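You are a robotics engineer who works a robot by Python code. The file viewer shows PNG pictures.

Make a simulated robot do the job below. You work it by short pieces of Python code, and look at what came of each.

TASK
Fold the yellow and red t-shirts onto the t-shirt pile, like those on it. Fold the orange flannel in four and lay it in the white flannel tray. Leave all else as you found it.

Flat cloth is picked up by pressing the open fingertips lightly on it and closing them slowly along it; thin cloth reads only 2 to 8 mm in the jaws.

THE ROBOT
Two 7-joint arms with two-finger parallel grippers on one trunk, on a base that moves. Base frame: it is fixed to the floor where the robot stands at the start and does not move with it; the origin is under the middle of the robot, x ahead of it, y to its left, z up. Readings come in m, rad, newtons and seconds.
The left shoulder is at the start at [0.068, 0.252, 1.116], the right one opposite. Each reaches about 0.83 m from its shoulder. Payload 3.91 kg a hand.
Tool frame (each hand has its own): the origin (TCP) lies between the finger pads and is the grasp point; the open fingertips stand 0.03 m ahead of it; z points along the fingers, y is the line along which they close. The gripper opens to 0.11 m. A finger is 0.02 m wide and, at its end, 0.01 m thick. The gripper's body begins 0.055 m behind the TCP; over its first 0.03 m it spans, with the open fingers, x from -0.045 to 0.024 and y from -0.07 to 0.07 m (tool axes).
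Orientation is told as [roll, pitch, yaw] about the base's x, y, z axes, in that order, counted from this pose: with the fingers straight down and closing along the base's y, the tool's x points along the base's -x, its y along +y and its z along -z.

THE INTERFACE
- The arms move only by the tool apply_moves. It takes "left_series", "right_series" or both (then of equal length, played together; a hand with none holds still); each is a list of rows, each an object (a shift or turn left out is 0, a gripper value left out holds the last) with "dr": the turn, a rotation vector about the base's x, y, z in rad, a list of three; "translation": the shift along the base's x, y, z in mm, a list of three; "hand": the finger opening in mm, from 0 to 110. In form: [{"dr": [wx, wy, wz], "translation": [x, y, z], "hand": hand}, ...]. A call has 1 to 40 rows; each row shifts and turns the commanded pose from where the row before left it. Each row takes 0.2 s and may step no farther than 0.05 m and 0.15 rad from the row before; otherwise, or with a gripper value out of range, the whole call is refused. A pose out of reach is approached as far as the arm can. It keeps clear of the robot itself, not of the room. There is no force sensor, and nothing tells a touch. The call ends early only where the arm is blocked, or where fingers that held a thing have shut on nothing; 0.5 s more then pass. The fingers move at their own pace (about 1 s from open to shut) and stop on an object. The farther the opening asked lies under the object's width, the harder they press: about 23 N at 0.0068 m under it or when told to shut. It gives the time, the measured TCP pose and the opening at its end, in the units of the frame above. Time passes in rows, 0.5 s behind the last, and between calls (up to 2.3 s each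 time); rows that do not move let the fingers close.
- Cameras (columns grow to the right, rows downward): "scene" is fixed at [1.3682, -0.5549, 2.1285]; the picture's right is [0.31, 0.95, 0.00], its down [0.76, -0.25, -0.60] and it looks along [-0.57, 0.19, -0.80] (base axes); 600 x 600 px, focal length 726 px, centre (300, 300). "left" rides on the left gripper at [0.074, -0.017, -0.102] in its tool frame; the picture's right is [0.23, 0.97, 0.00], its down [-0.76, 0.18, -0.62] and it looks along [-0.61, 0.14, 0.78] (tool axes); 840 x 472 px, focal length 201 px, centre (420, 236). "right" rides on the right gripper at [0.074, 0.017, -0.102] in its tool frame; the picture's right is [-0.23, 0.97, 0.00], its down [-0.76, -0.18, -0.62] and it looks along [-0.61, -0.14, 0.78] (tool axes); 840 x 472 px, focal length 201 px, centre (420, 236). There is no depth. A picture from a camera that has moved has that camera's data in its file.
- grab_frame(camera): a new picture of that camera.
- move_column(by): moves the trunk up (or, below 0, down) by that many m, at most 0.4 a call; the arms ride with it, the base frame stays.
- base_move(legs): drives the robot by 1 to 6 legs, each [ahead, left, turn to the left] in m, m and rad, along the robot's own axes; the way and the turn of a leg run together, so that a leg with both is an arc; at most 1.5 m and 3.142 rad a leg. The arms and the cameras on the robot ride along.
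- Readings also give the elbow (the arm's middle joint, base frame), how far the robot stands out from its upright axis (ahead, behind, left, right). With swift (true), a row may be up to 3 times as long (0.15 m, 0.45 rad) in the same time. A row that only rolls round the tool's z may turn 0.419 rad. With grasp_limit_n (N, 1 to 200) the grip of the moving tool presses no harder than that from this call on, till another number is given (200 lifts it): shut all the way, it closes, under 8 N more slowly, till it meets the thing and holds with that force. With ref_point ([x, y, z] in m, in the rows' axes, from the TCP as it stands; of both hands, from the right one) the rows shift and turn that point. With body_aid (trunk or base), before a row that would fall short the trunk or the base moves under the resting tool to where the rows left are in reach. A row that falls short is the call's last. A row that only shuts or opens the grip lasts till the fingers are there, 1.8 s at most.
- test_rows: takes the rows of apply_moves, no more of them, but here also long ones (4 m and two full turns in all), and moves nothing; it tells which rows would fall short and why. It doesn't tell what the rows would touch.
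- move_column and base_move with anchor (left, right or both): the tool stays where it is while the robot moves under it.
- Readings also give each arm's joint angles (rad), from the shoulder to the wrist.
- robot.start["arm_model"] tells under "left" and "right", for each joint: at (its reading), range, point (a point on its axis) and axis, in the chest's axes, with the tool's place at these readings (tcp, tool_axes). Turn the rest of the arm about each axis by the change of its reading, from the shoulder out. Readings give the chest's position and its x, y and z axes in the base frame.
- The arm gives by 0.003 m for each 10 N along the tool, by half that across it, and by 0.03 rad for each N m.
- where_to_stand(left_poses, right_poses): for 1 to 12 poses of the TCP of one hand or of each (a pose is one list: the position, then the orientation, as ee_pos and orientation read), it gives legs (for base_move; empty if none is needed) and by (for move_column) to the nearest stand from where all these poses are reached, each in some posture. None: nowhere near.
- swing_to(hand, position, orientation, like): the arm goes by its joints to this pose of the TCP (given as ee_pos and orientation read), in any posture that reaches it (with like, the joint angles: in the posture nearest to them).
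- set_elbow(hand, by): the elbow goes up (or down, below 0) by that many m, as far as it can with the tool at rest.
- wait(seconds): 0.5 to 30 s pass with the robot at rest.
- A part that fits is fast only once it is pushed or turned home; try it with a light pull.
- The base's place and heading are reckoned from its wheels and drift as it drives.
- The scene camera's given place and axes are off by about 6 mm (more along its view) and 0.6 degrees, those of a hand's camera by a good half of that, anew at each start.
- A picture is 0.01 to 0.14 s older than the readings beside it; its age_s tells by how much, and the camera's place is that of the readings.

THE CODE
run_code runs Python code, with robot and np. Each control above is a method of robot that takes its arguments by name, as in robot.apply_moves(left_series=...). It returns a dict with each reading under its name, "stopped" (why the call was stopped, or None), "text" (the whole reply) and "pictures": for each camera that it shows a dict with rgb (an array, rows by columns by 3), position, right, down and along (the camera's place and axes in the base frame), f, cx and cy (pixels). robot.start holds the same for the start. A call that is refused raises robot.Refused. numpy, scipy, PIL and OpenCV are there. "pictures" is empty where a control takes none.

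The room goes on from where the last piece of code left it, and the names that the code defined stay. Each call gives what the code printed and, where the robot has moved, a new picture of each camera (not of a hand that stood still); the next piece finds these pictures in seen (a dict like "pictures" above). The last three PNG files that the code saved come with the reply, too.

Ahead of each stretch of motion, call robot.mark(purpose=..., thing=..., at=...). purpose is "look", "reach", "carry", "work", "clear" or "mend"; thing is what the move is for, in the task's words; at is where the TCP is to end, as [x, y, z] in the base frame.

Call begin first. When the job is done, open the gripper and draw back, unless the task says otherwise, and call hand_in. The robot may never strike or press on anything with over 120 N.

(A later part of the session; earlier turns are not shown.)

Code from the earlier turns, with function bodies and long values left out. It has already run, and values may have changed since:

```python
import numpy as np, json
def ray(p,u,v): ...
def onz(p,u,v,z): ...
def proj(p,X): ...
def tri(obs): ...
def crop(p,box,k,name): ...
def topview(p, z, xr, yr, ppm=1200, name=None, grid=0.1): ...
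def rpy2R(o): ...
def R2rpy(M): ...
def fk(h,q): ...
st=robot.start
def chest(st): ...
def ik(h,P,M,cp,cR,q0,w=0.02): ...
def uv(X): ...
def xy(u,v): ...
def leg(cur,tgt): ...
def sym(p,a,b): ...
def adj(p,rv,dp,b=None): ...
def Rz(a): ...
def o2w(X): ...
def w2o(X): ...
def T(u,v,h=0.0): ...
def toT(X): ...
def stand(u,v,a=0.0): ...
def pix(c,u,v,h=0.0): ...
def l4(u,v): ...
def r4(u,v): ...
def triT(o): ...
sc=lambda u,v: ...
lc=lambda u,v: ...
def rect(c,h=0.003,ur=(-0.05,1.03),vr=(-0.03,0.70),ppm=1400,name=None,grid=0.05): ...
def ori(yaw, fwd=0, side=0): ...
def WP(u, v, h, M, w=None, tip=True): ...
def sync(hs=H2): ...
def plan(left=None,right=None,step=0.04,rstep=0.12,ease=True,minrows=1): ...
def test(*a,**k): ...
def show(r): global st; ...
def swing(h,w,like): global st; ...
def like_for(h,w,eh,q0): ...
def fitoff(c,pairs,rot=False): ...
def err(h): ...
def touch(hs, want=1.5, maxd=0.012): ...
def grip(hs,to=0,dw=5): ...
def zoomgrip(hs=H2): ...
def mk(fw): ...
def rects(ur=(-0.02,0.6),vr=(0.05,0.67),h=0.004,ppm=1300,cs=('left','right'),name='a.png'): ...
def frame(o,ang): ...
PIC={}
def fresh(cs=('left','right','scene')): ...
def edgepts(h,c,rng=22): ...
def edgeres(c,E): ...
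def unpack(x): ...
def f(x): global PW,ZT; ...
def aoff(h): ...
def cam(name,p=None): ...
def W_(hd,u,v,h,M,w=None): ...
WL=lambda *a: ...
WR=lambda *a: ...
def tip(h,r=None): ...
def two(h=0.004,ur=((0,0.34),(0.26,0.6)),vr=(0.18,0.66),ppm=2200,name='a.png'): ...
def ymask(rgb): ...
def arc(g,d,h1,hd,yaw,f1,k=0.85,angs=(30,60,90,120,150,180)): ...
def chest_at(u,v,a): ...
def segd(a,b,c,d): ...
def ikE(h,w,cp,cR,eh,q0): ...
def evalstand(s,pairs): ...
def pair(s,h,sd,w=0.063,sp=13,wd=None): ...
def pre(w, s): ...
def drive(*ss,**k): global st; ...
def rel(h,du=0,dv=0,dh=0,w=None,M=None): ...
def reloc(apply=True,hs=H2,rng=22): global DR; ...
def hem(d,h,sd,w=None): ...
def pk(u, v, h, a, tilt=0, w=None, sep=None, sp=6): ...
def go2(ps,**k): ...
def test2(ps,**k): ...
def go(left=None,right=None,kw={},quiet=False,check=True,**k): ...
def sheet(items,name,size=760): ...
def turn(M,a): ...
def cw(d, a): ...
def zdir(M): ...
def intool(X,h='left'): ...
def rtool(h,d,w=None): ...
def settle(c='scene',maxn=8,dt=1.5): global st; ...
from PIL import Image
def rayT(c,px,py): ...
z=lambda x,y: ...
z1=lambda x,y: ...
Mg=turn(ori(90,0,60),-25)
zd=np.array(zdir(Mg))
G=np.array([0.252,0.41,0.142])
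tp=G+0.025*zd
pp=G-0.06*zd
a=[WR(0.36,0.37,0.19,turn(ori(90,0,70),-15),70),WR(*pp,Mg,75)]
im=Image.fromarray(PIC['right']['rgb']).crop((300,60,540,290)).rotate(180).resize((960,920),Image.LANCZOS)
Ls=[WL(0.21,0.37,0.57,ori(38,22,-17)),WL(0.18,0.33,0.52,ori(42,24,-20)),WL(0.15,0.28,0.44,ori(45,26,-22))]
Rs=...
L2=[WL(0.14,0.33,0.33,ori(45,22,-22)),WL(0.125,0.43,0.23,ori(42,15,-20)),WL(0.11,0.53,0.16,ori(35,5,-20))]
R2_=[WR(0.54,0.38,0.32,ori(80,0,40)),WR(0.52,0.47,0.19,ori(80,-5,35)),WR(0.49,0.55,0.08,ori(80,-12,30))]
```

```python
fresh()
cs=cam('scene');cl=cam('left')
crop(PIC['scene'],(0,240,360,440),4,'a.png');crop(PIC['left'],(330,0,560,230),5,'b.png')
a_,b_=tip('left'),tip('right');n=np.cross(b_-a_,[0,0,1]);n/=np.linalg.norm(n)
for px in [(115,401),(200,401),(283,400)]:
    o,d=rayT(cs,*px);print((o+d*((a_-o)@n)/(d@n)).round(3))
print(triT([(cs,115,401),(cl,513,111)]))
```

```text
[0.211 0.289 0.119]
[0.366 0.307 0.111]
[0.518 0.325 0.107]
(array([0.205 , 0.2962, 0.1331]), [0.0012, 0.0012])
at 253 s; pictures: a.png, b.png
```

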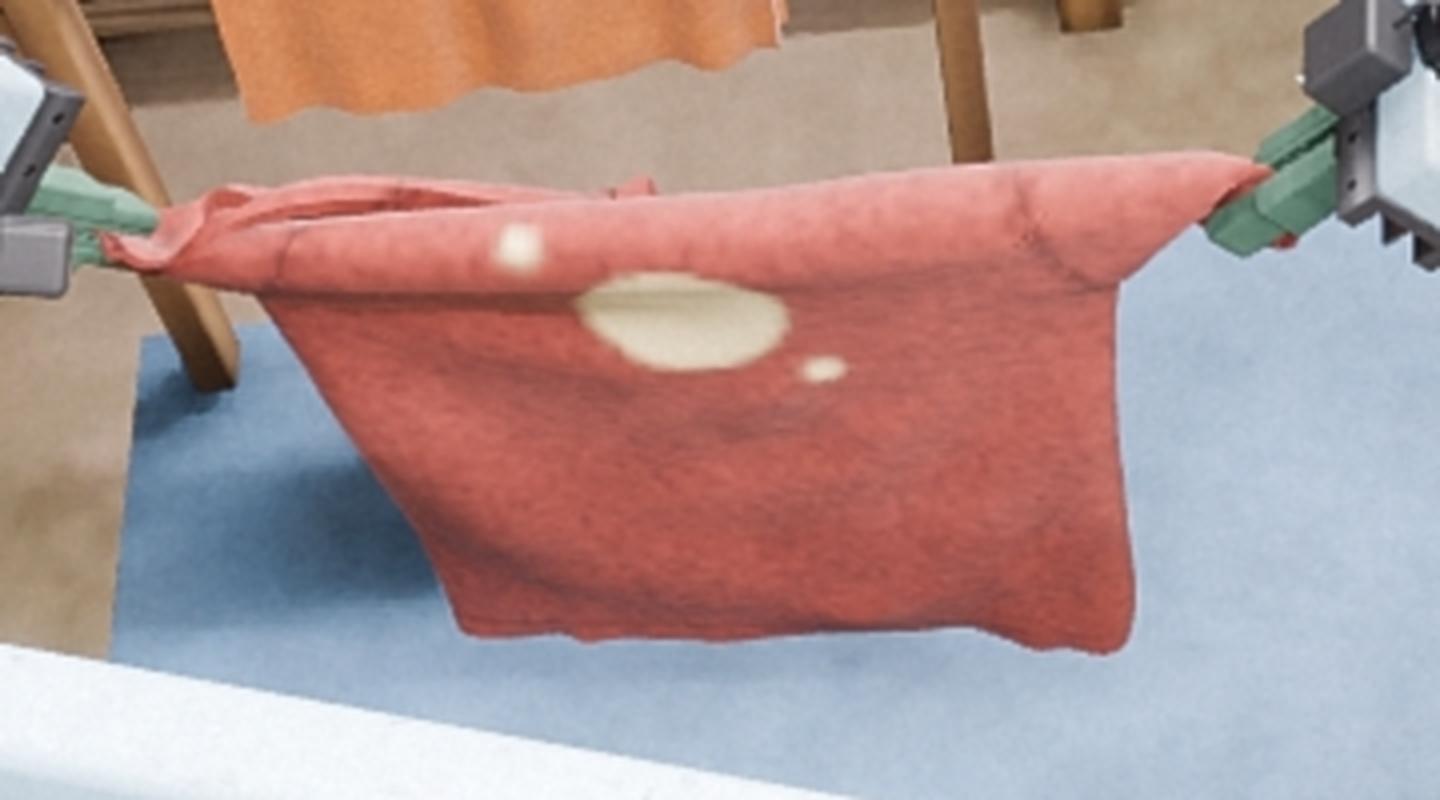

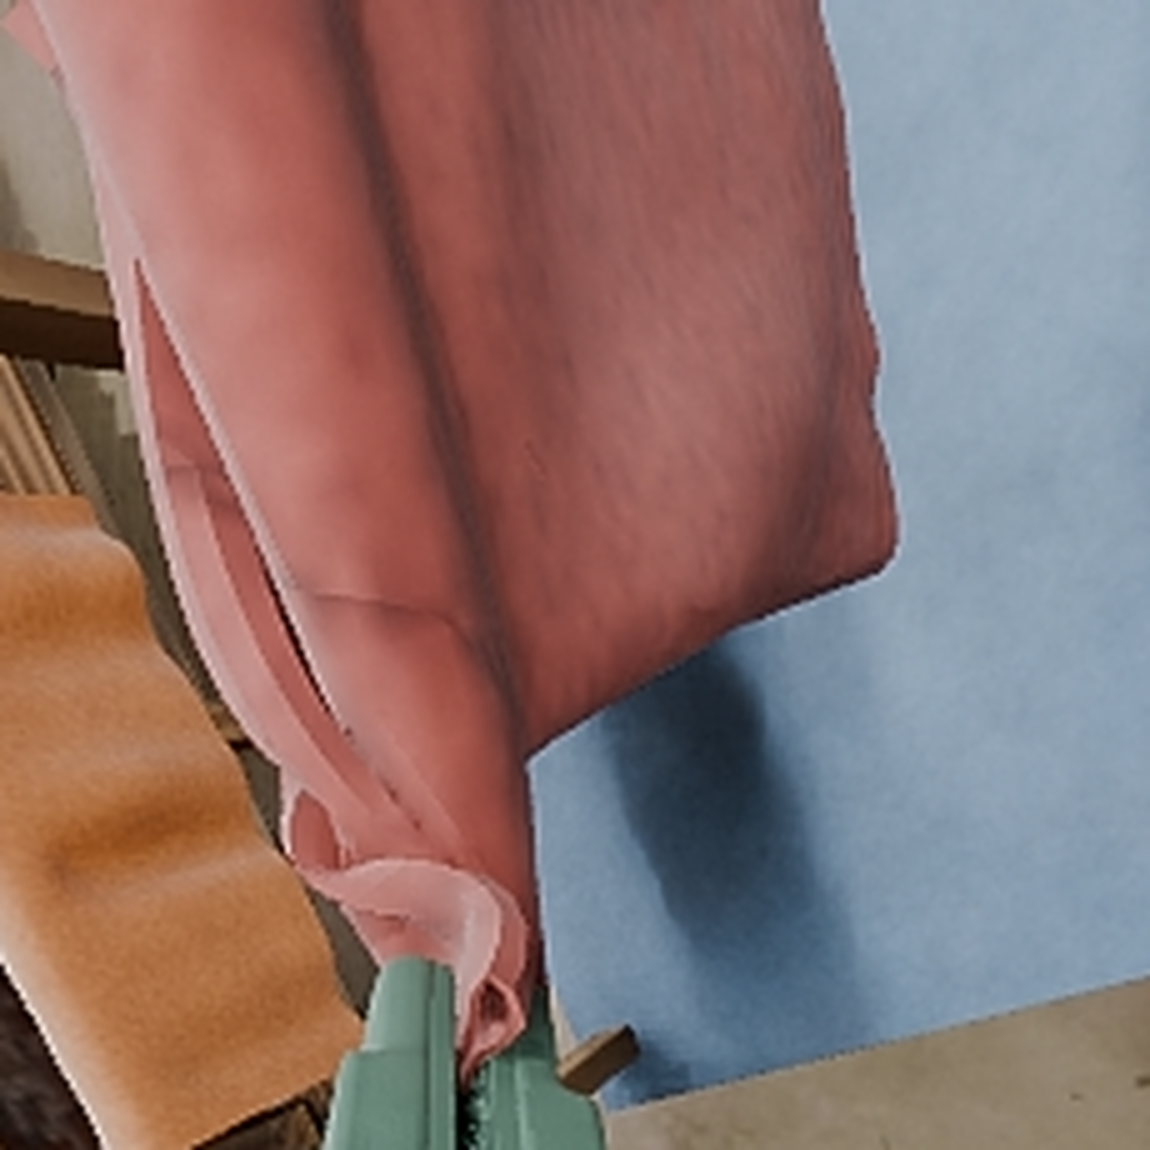

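```python
L2=[WL(0.147,0.30,0.325,ori(45,22,-22)),WL(0.135,0.41,0.235,ori(42,15,-20)),WL(0.115,0.52,0.135,ori(35,5,-20))]
R2_=[WR(0.548,0.345,0.32,ori(80,0,40)),WR(0.525,0.45,0.21,ori(80,-5,35)),WR(0.495,0.555,0.06,ori(80,-14,28))]
robot.mark(purpose='work',thing='red t-shirt',at=T(0.5,0.555,0.085).tolist())
go(L2,R2_,step=0.035)
fresh()
rects(ur=(-0.02,0.6),vr=(0.1,0.67),ppm=1100)
```

```text
t 257.0 stopped None
left tip [0.1148 0.5209 0.1356] err mm [ 0.8 -0.4  0.6] w 0.003 q [2.32, 1.07, -1.68, 2.37, 1.76, -1.2, 1.87] elb [-0.25  0.66  0.34]
right tip [0.4953 0.5549 0.0602] err mm [0.1 0.3 0.2] w 0.0035 q [1.67, 1.24, -1.29, 2.24, 1.88, -1.3, -0.46] elb [0.84 0.69 0.25]
base [0.2922 0.9017] 0.023 chest z 1.1262
at 257 s; pictures: scene, right, left, a.png
```

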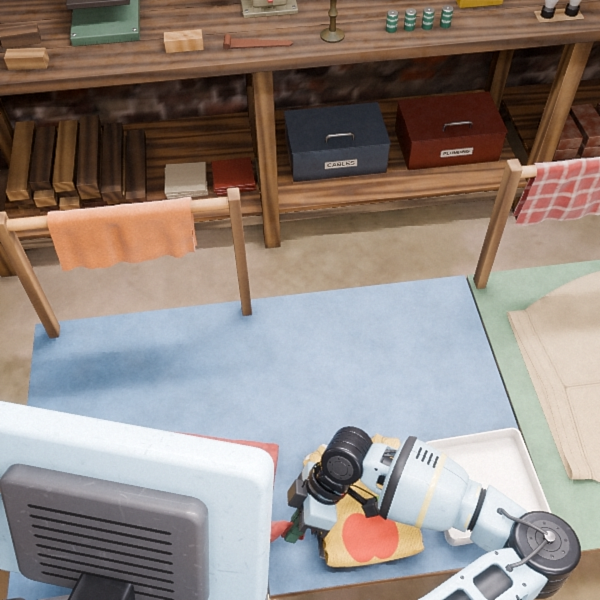

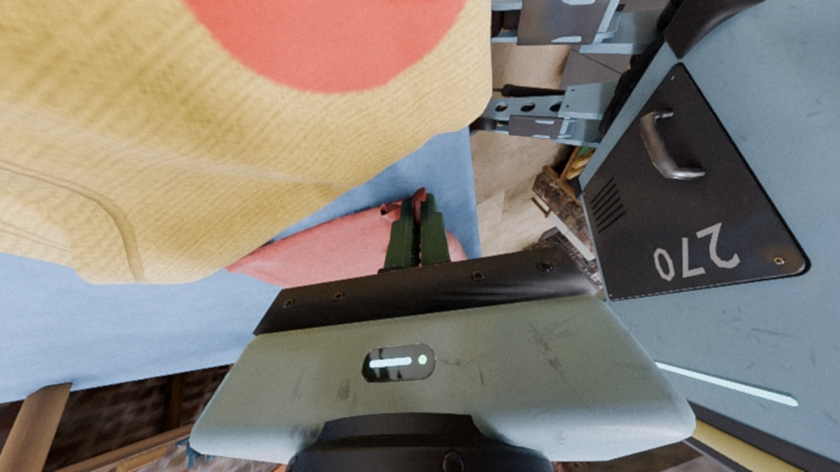

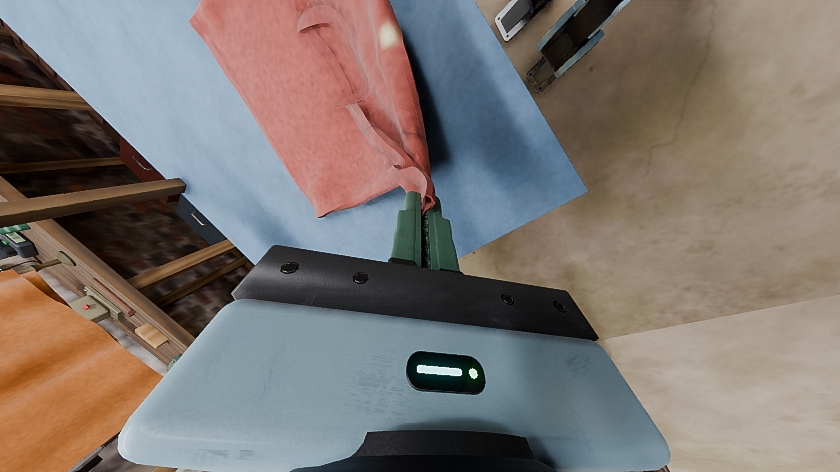

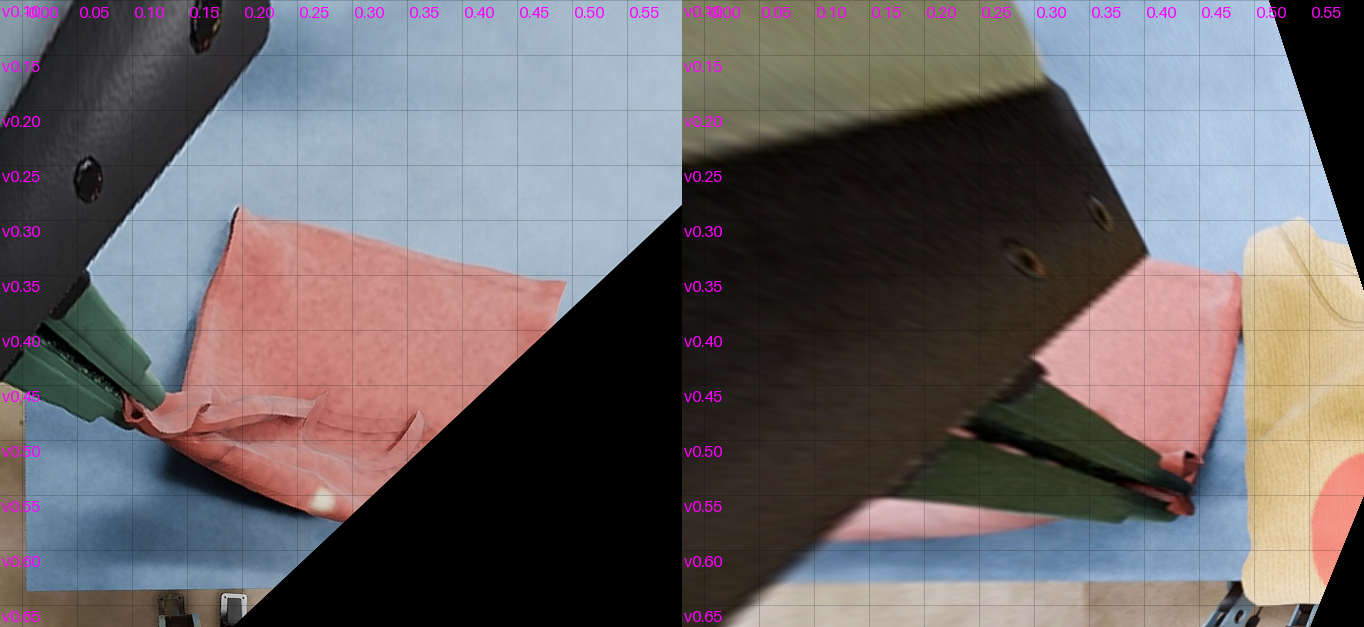

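```python
MA=turn(ori(180,18,0),-13)
A=np.array([0.2104,0.3143])
Rw=[rel('right',0.006,0,0.012,w=30),WR(0.48,0.50,0.13,ori(100,-3,20),39),WR(0.32,0.37,0.11,turn(ori(160,14,5),-10)),WR(*(A+[0.003,0.010]),0.04,MA)]
test(None,Rw+[WR(*A,0.003,MA)])
robot.mark(purpose='reach',thing='red t-shirt',at=T(*A,0.03).tolist())
go(None,Rw[:1],minrows=3,quiet=True)
go(None,Rw[1:],rstep=0.14)
fresh()
rects(ur=(0.05,0.4),vr=(0.2,0.55),ppm=2200)
```

```text
rows 19
every row is in reach
t 261.8 stopped None
left tip [0.115  0.5209 0.1358] err mm [ 0.8 -0.2  0.8] w 0.003 q [2.31, 1.07, -1.68, 2.37, 1.75, -1.2, 1.87] elb [-0.25  0.66  0.34]
right tip [0.2142 0.324  0.0401] err mm [-0.2  0.8  0.1] w 0.0403 q [1.97, -0.05, -1.58, 1.22, 1.17, -1.52, -1.6] elb [0.49 0.5  0.27]
base [0.2922 0.9017] 0.023 chest z 1.127
at 262 s; pictures: scene, right, a.png
```

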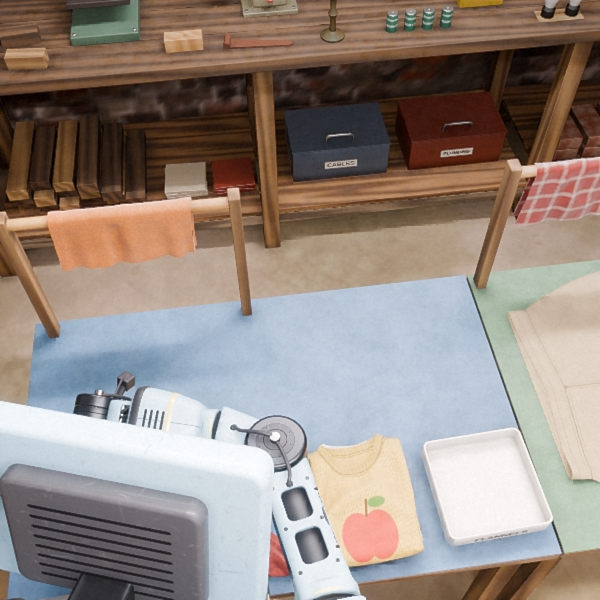

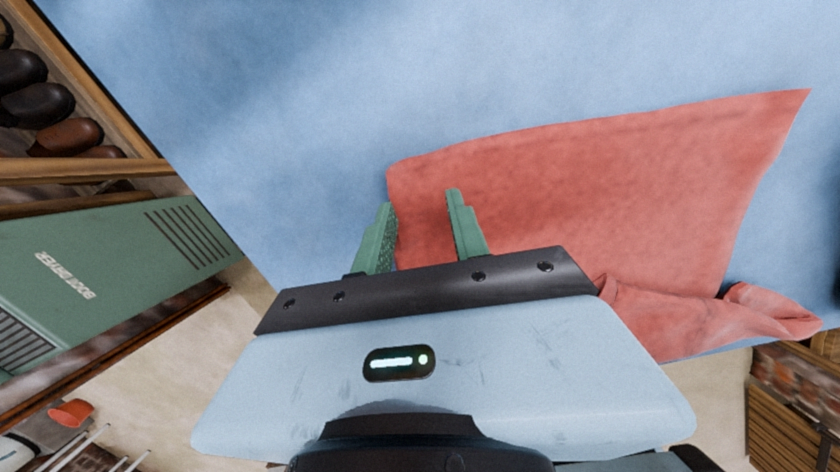

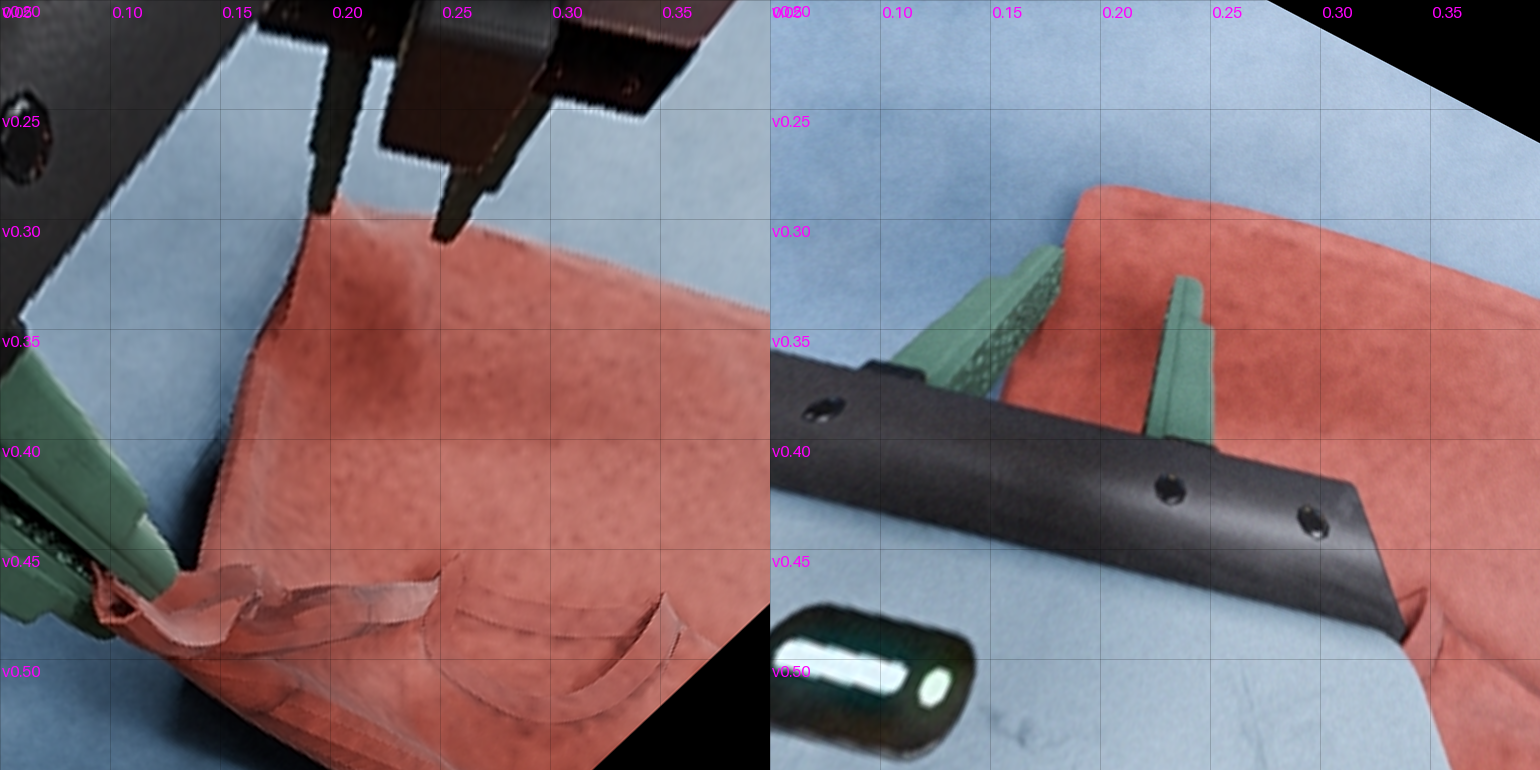

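```python
A=np.array([0.2055,0.3055])
go(None,[WR(*A,0.006,MA)],minrows=3)
touch(['right'],1.8)
r=grip(['right'])
zoomgrip(['right'])
```

```text
t 262.9 stopped None
left tip [0.115  0.5209 0.1357] err mm [ 0.8 -0.2  0.7] w 0.003 q [2.32, 1.07, -1.68, 2.37, 1.76, -1.21, 1.87] elb [-0.25  0.66  0.34]
right tip [0.2057 0.3046 0.0064] err mm [-0.9  0.4  0.4] w 0.0373 q [1.93, -0.11, -1.63, 1.06, 1.16, -1.43, -1.67] elb [0.47 0.5  0.25]
base [0.2922 0.9017] 0.023 chest z 1.1253
[('right', np.float64(0.0055), array([-0.7,  0.4,  2.5]))]
t 266.6 stopped None
left tip [0.1149 0.5212 0.1358] err mm [ 1.1 -0.3  0.8] w 0.003 q [2.32, 1.07, -1.68, 2.37, 1.76, -1.21, 1.87] elb [-0.25  0.66  0.34]
right tip [0.2056 0.3049 0.0056] err mm [-0.6  0.2  2.6] w 0.003 q [1.93, -0.11, -1.63, 1.06, 1.16, -1.43, -1.66] elb [0.47 0.5  0.25]
base [0.2922 0.9017] 0.023 chest z 1.1253
at 267 s; pictures: scene, right, g.png
```

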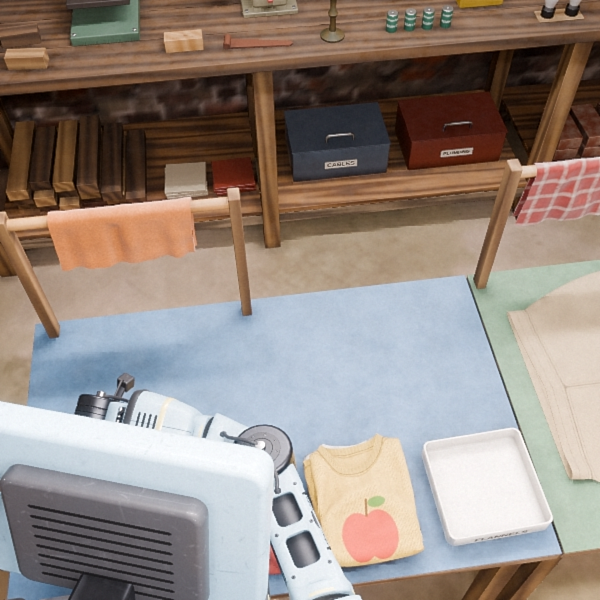

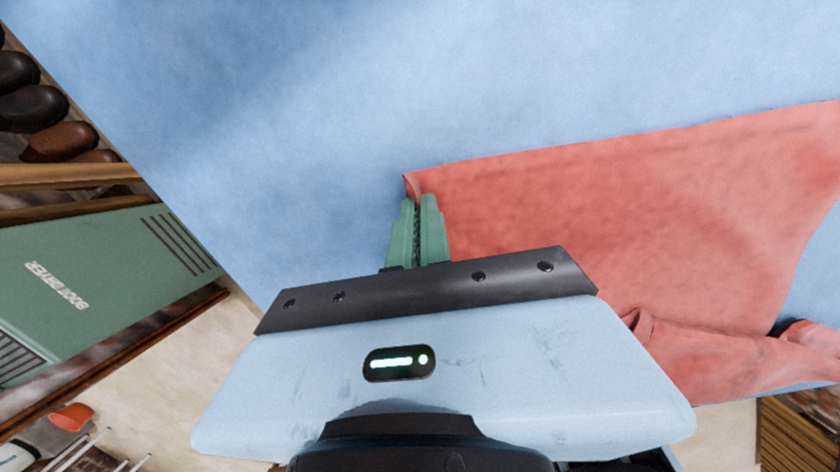

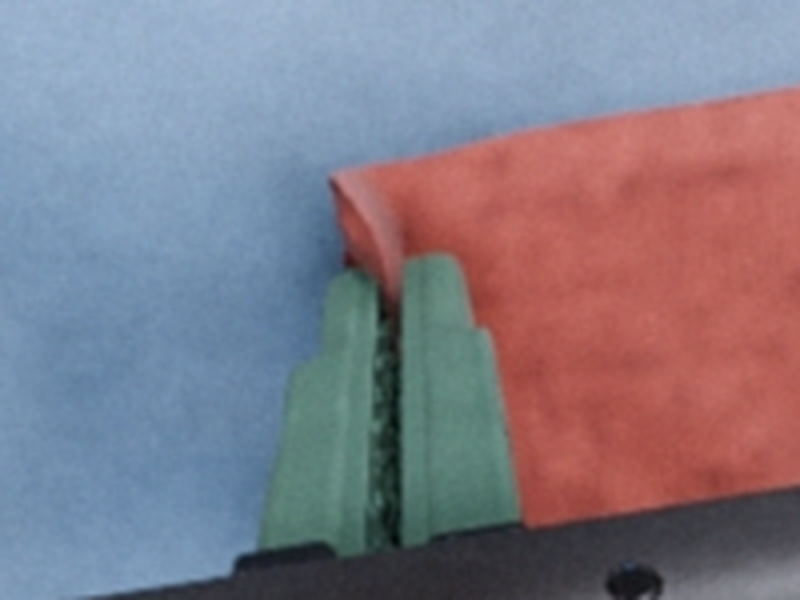

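```python
Ls=[WL(0.115,0.52,0.24,ori(15,5,-15)),WL(0.125,0.53,0.38,ori(-25,3,-15)),WL(0.135,0.56,0.48,ori(-65,0,-18)),WL(0.14,0.59,0.50,ori(-90,0,-20))]
Rs=[WR(0.24,0.31,0.14,turn(ori(175,16,3),-15)),WR(0.33,0.34,0.29,ori(135,12,12)),WR(0.405,0.45,0.41,ori(108,6,18)),WR(0.44,0.59,0.445,ori(90,0,20))]
test(Ls,Rs)
robot.mark(purpose='work',thing='red t-shirt',at=T(0.44,0.59,0.47).tolist())
go(Ls,Rs,step=0.03,rstep=0.11)
fresh()
```

```text
rows 20
every row is in reach
t 272.3 stopped None
left tip [0.139  0.5907 0.5005] err mm [ 0.5 -1.1  0.5] w 0.003 q [2.67, 0.6, -0.93, 1.66, 2.41, -2.01, 0.0] elb [-0.14  0.61  0.47]
right tip [0.4405 0.59   0.4456] err mm [0.2 0.4 0.7] w 0.003 q [2.7, 0.79, -1.11, 1.87, 2.44, -1.84, -0.06] elb [0.75 0.62 0.46]
base [0.2922 0.9017] 0.023 chest z 1.1255
at 273 s; pictures: scene, right, left
```

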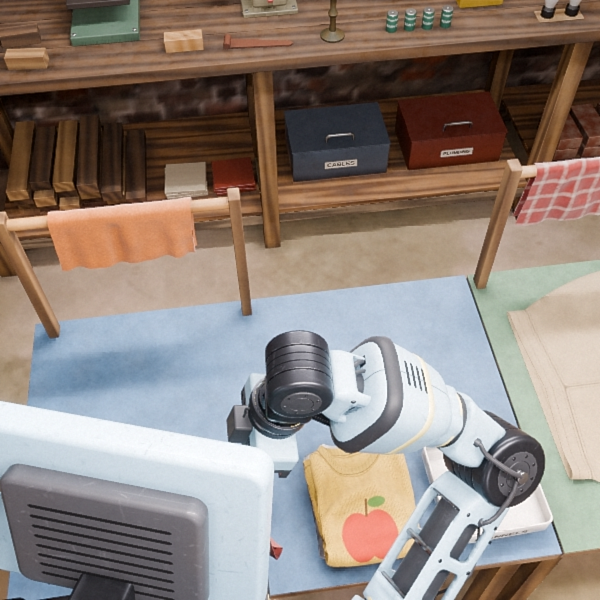

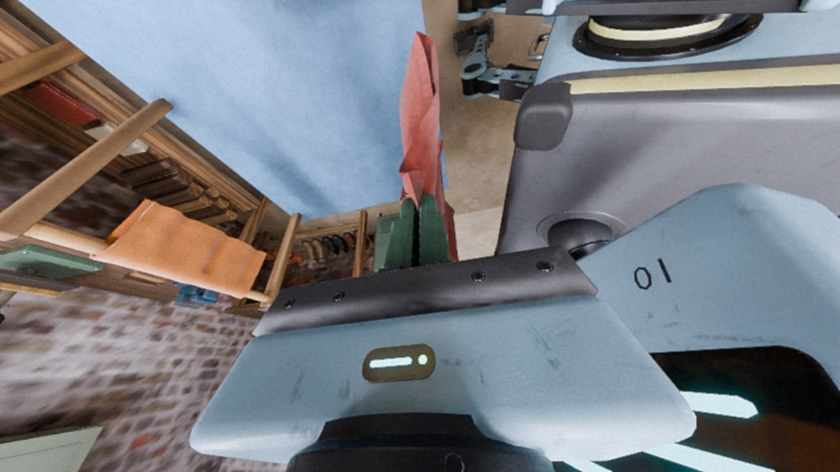

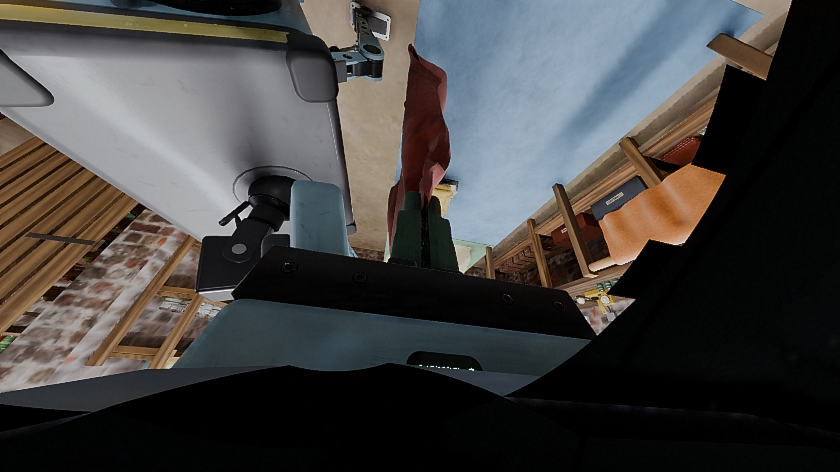

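```python
fresh()
def gam(im,g=0.65): return Image.fromarray((np.clip((np.asarray(im)/255.)**g,0,1)*255).astype('uint8'))
i1=gam(Image.fromarray(PIC['left']['rgb']).crop((370,20,490,280)).resize((600,1300),Image.LANCZOS))
i2=Image.fromarray(PIC['right']['rgb']).crop((370,20,490,280)).resize((600,1300),Image.LANCZOS)
im=Image.new('RGB',(1200,1300));im.paste(i1,(0,0));im.paste(i2,(600,0));im.save('a.png')
crop(PIC['scene'],(230,500,330,600),6,'b.png')
```

```text
at 275 s; pictures: a.png, b.png
```

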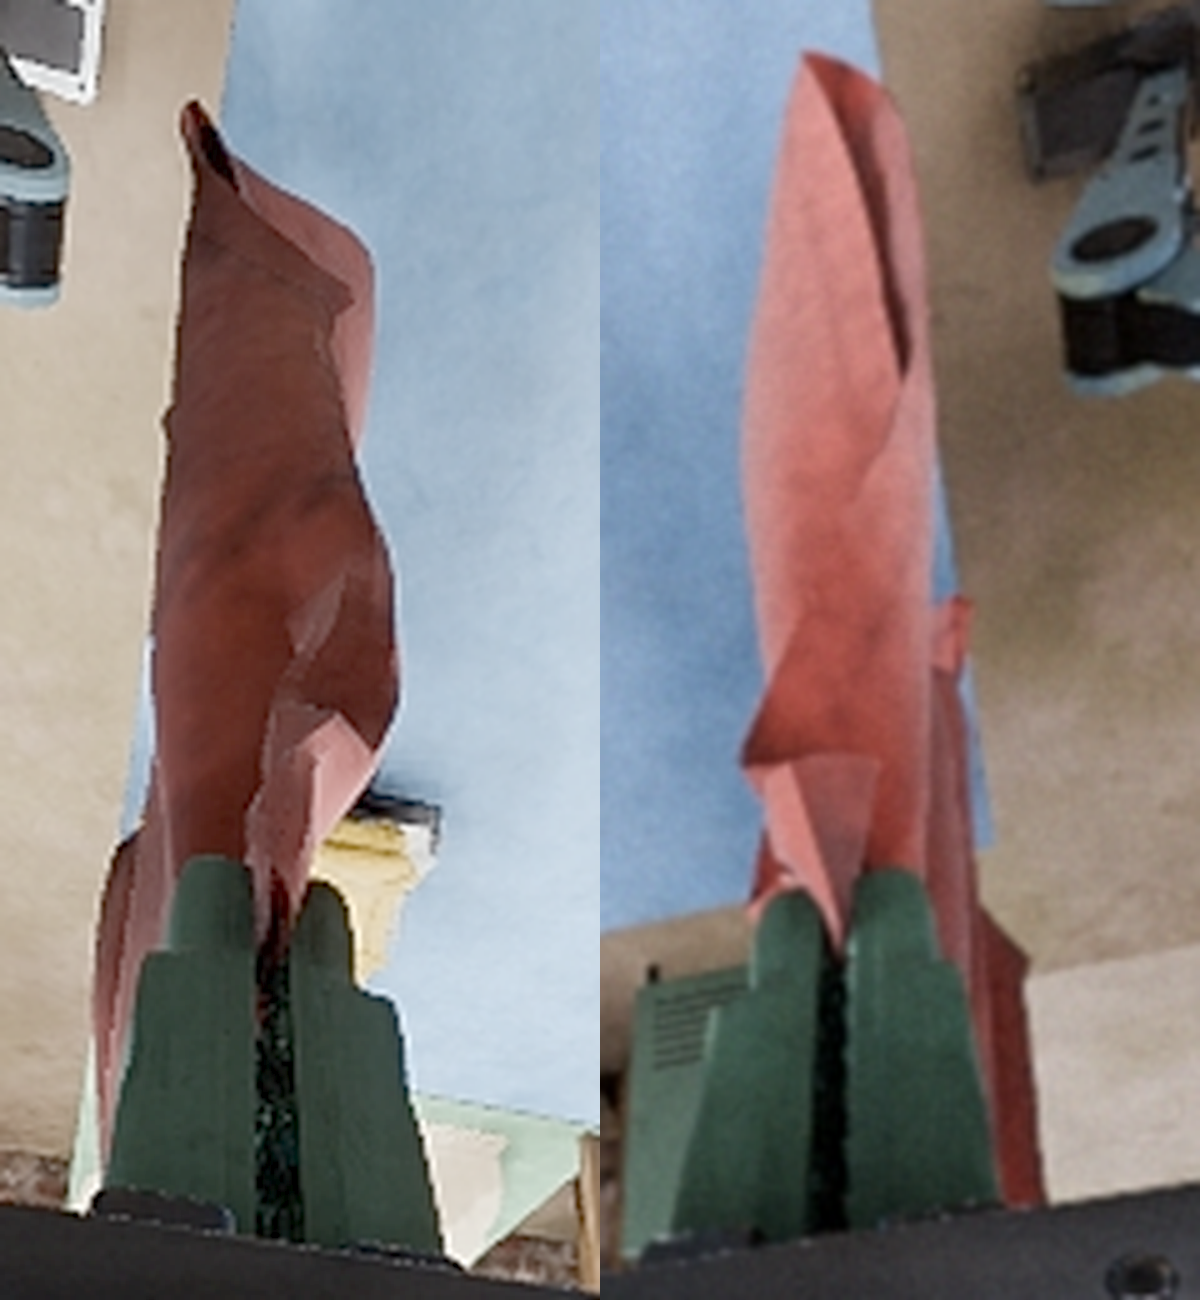

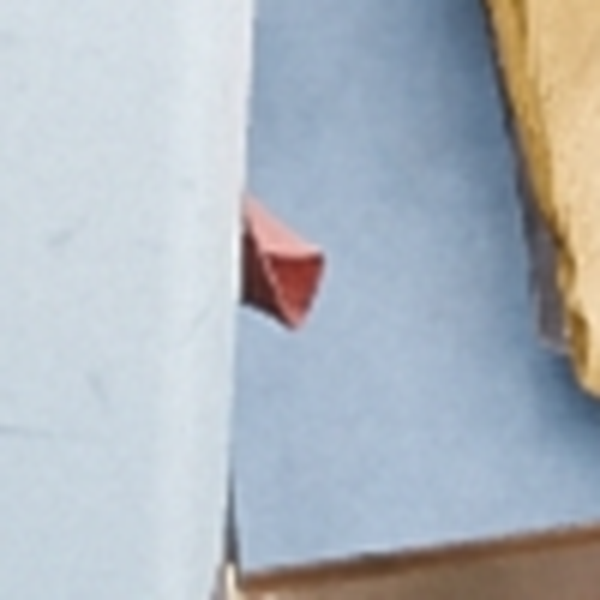

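```python
cl=cam('left');cr=cam('right');cs=cam('scene')
print(toT(cl['position']),toT(cr['position']))
zl=lambda x,y:(370+x/5,20+y/5);zr=lambda x,y:(370+(x-600)/5,20+y/5)
print('B',triT([(cr,*zr(805,52)),(cs,230+322/6,500+258/6)]),triT([(cr,*zr(885,85)),(cs,230+297/6,500+328/6)]))
for nm,c,p in [('Ltip',cl,zl(190,105)),('Lb',cl,zl(360,240)),('Lc',cl,zl(350,295)),('Ld',cl,zl(165,420)),('Rtip',cr,zr(965,600)),('R2',cr,zr(1025,965))]:
    o,d=rayT(c,*p);print(nm,[(o+d*(h-o[2])/d[2]).round(3).tolist() for h in (0.4,0.3,0.2,0.1,0.03)])
```

```text
[0.0298 0.6096 0.6007] [0.5621 0.6126 0.5474]
B (array([0.4789, 0.6071, 0.1762]), [0.0006, 0.0006]) (array([0.4701, 0.6264, 0.1845]), [0.001, 0.001])
Ltip [[0.084, 0.623, 0.4], [0.11, 0.629, 0.3], [0.137, 0.636, 0.2], [0.164, 0.642, 0.1], [0.183, 0.647, 0.03]]
Lb [[0.093, 0.593, 0.4], [0.125, 0.585, 0.3], [0.156, 0.577, 0.2], [0.188, 0.569, 0.1], [0.21, 0.563, 0.03]]
Lc [[0.101, 0.593, 0.4], [0.136, 0.584, 0.3], [0.171, 0.576, 0.2], [0.206, 0.567, 0.1], [0.231, 0.562, 0.03]]
Ld [[0.127, 0.62, 0.4], [0.176, 0.625, 0.3], [0.225, 0.631, 0.2], [0.273, 0.636, 0.1], [0.307, 0.64, 0.03]]
Rtip [[0.466, 0.621, 0.4], [0.4, 0.626, 0.3], [0.334, 0.632, 0.2], [0.269, 0.637, 0.1], [0.223, 0.641, 0.03]]
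R2 [[0.37, 0.623, 0.4], [0.24, 0.63, 0.3], [0.109, 0.637, 0.2], [-0.021, 0.643, 0.1], [-0.112, 0.648, 0.03]]
at 275 s; pictures: none, as the robot has not moved
```

```python
pathv=[(0.575,0.485),(0.535,0.43),(0.44,0.35),(0.33,0.255),(0.25,0.175),(0.20,0.12)]
def mk(fw,dist=0.308,u0=0.14):
    Lw=[];Rw=[]
    for i,(v,h) in enumerate(pathv):
        k=(i+1)/len(pathv);sd=20*(1-k)**0.7 if i<5 else 0;f=fw*max(0,(k-0.4)/0.6)
        a=WL(u0,v,h,ori(-90,f,-sd));dv=-0.004*k;dh=-0.065-0.012*k
        du=np.sqrt(dist**2-dv**2-dh**2)
        Lw.append(a);Rw.append(WR(u0+du,v+dv,h+dh,ori(90,f,sd)))
    return Lw,Rw
Lw,Rw=mk(16)
test(Lw,Rw)
robot.mark(purpose='work',thing='red t-shirt',at=T(0.44,0.2,0.07).tolist())
go(Lw,Rw,step=0.033)
fresh()
rects(ur=(-0.02,0.6),vr=(0.1,0.67),ppm=1300)
```

```text
rows 16
every row is in reach
t 279.3 stopped None
left tip [0.1401 0.2015 0.1201] err mm [ 1.5 -0.2  0.1] w 0.003 q [2.12, 0.31, -1.56, 1.07, 1.42, -1.42, -0.83] elb [-0.04  0.51  0.32]
right tip [0.4381 0.1962 0.0434] err mm [ 0.2 -0.1  0.4] w 0.003 q [2.02, 0.35, -1.62, 1.05, 1.37, -1.28, -0.81] elb [0.62 0.5  0.28]
base [0.2922 0.9017] 0.023 chest z 1.1256
at 280 s; pictures: scene, right, left, a.png
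```

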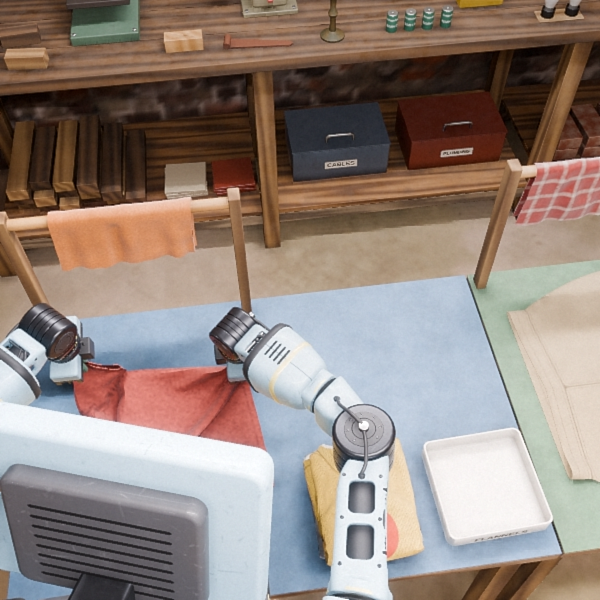

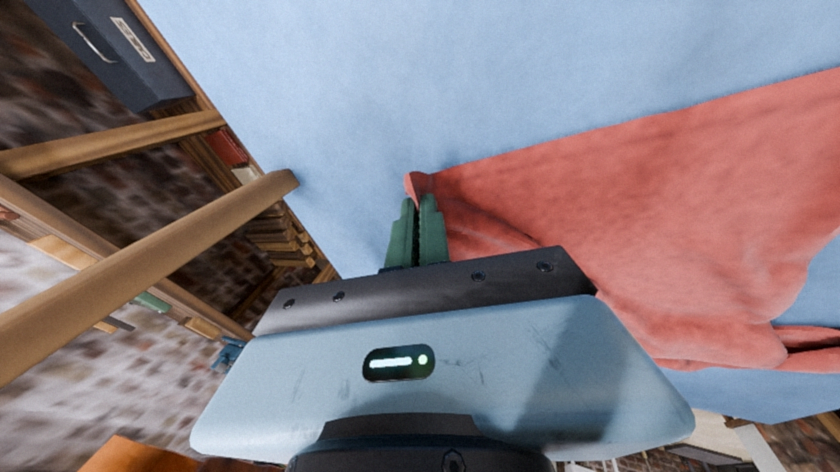

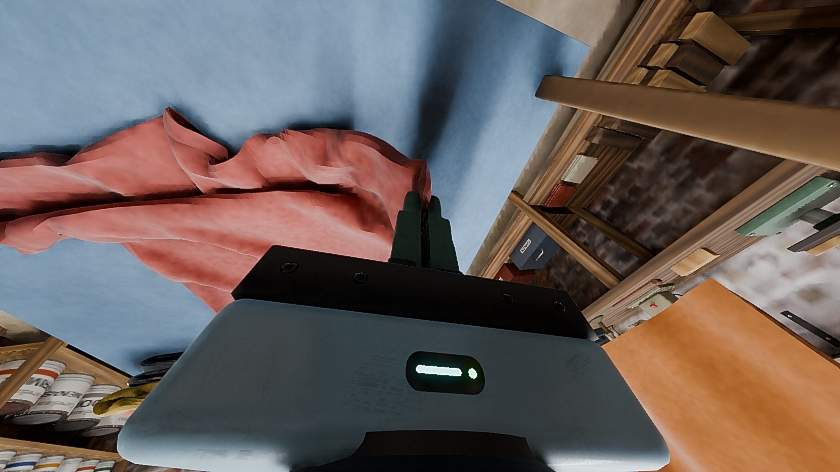

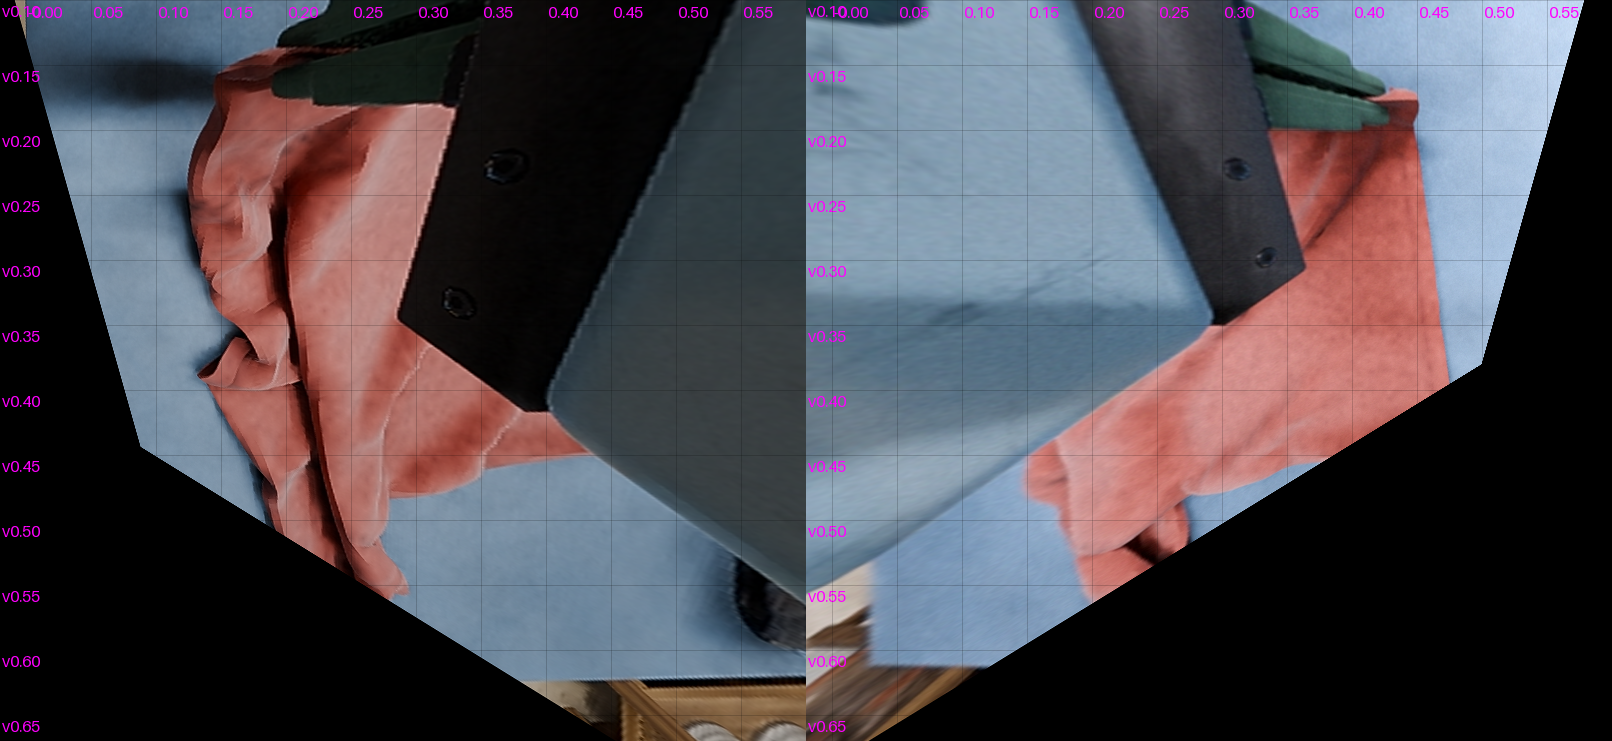

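```python
im=Image.fromarray(PIC['left']['rgb']).crop((0,80,460,330)).resize((1840,1000),Image.LANCZOS);gam(im,0.8).save('a.png')
im=Image.fromarray(PIC['right']['rgb']).crop((400,50,840,390)).resize((1540,1190),Image.LANCZOS);im.save('b.png')
crop(PIC['scene'],(30,330,290,470),6,'c.png')
```

```text
at 280 s; pictures: a.png, b.png, c.png
```

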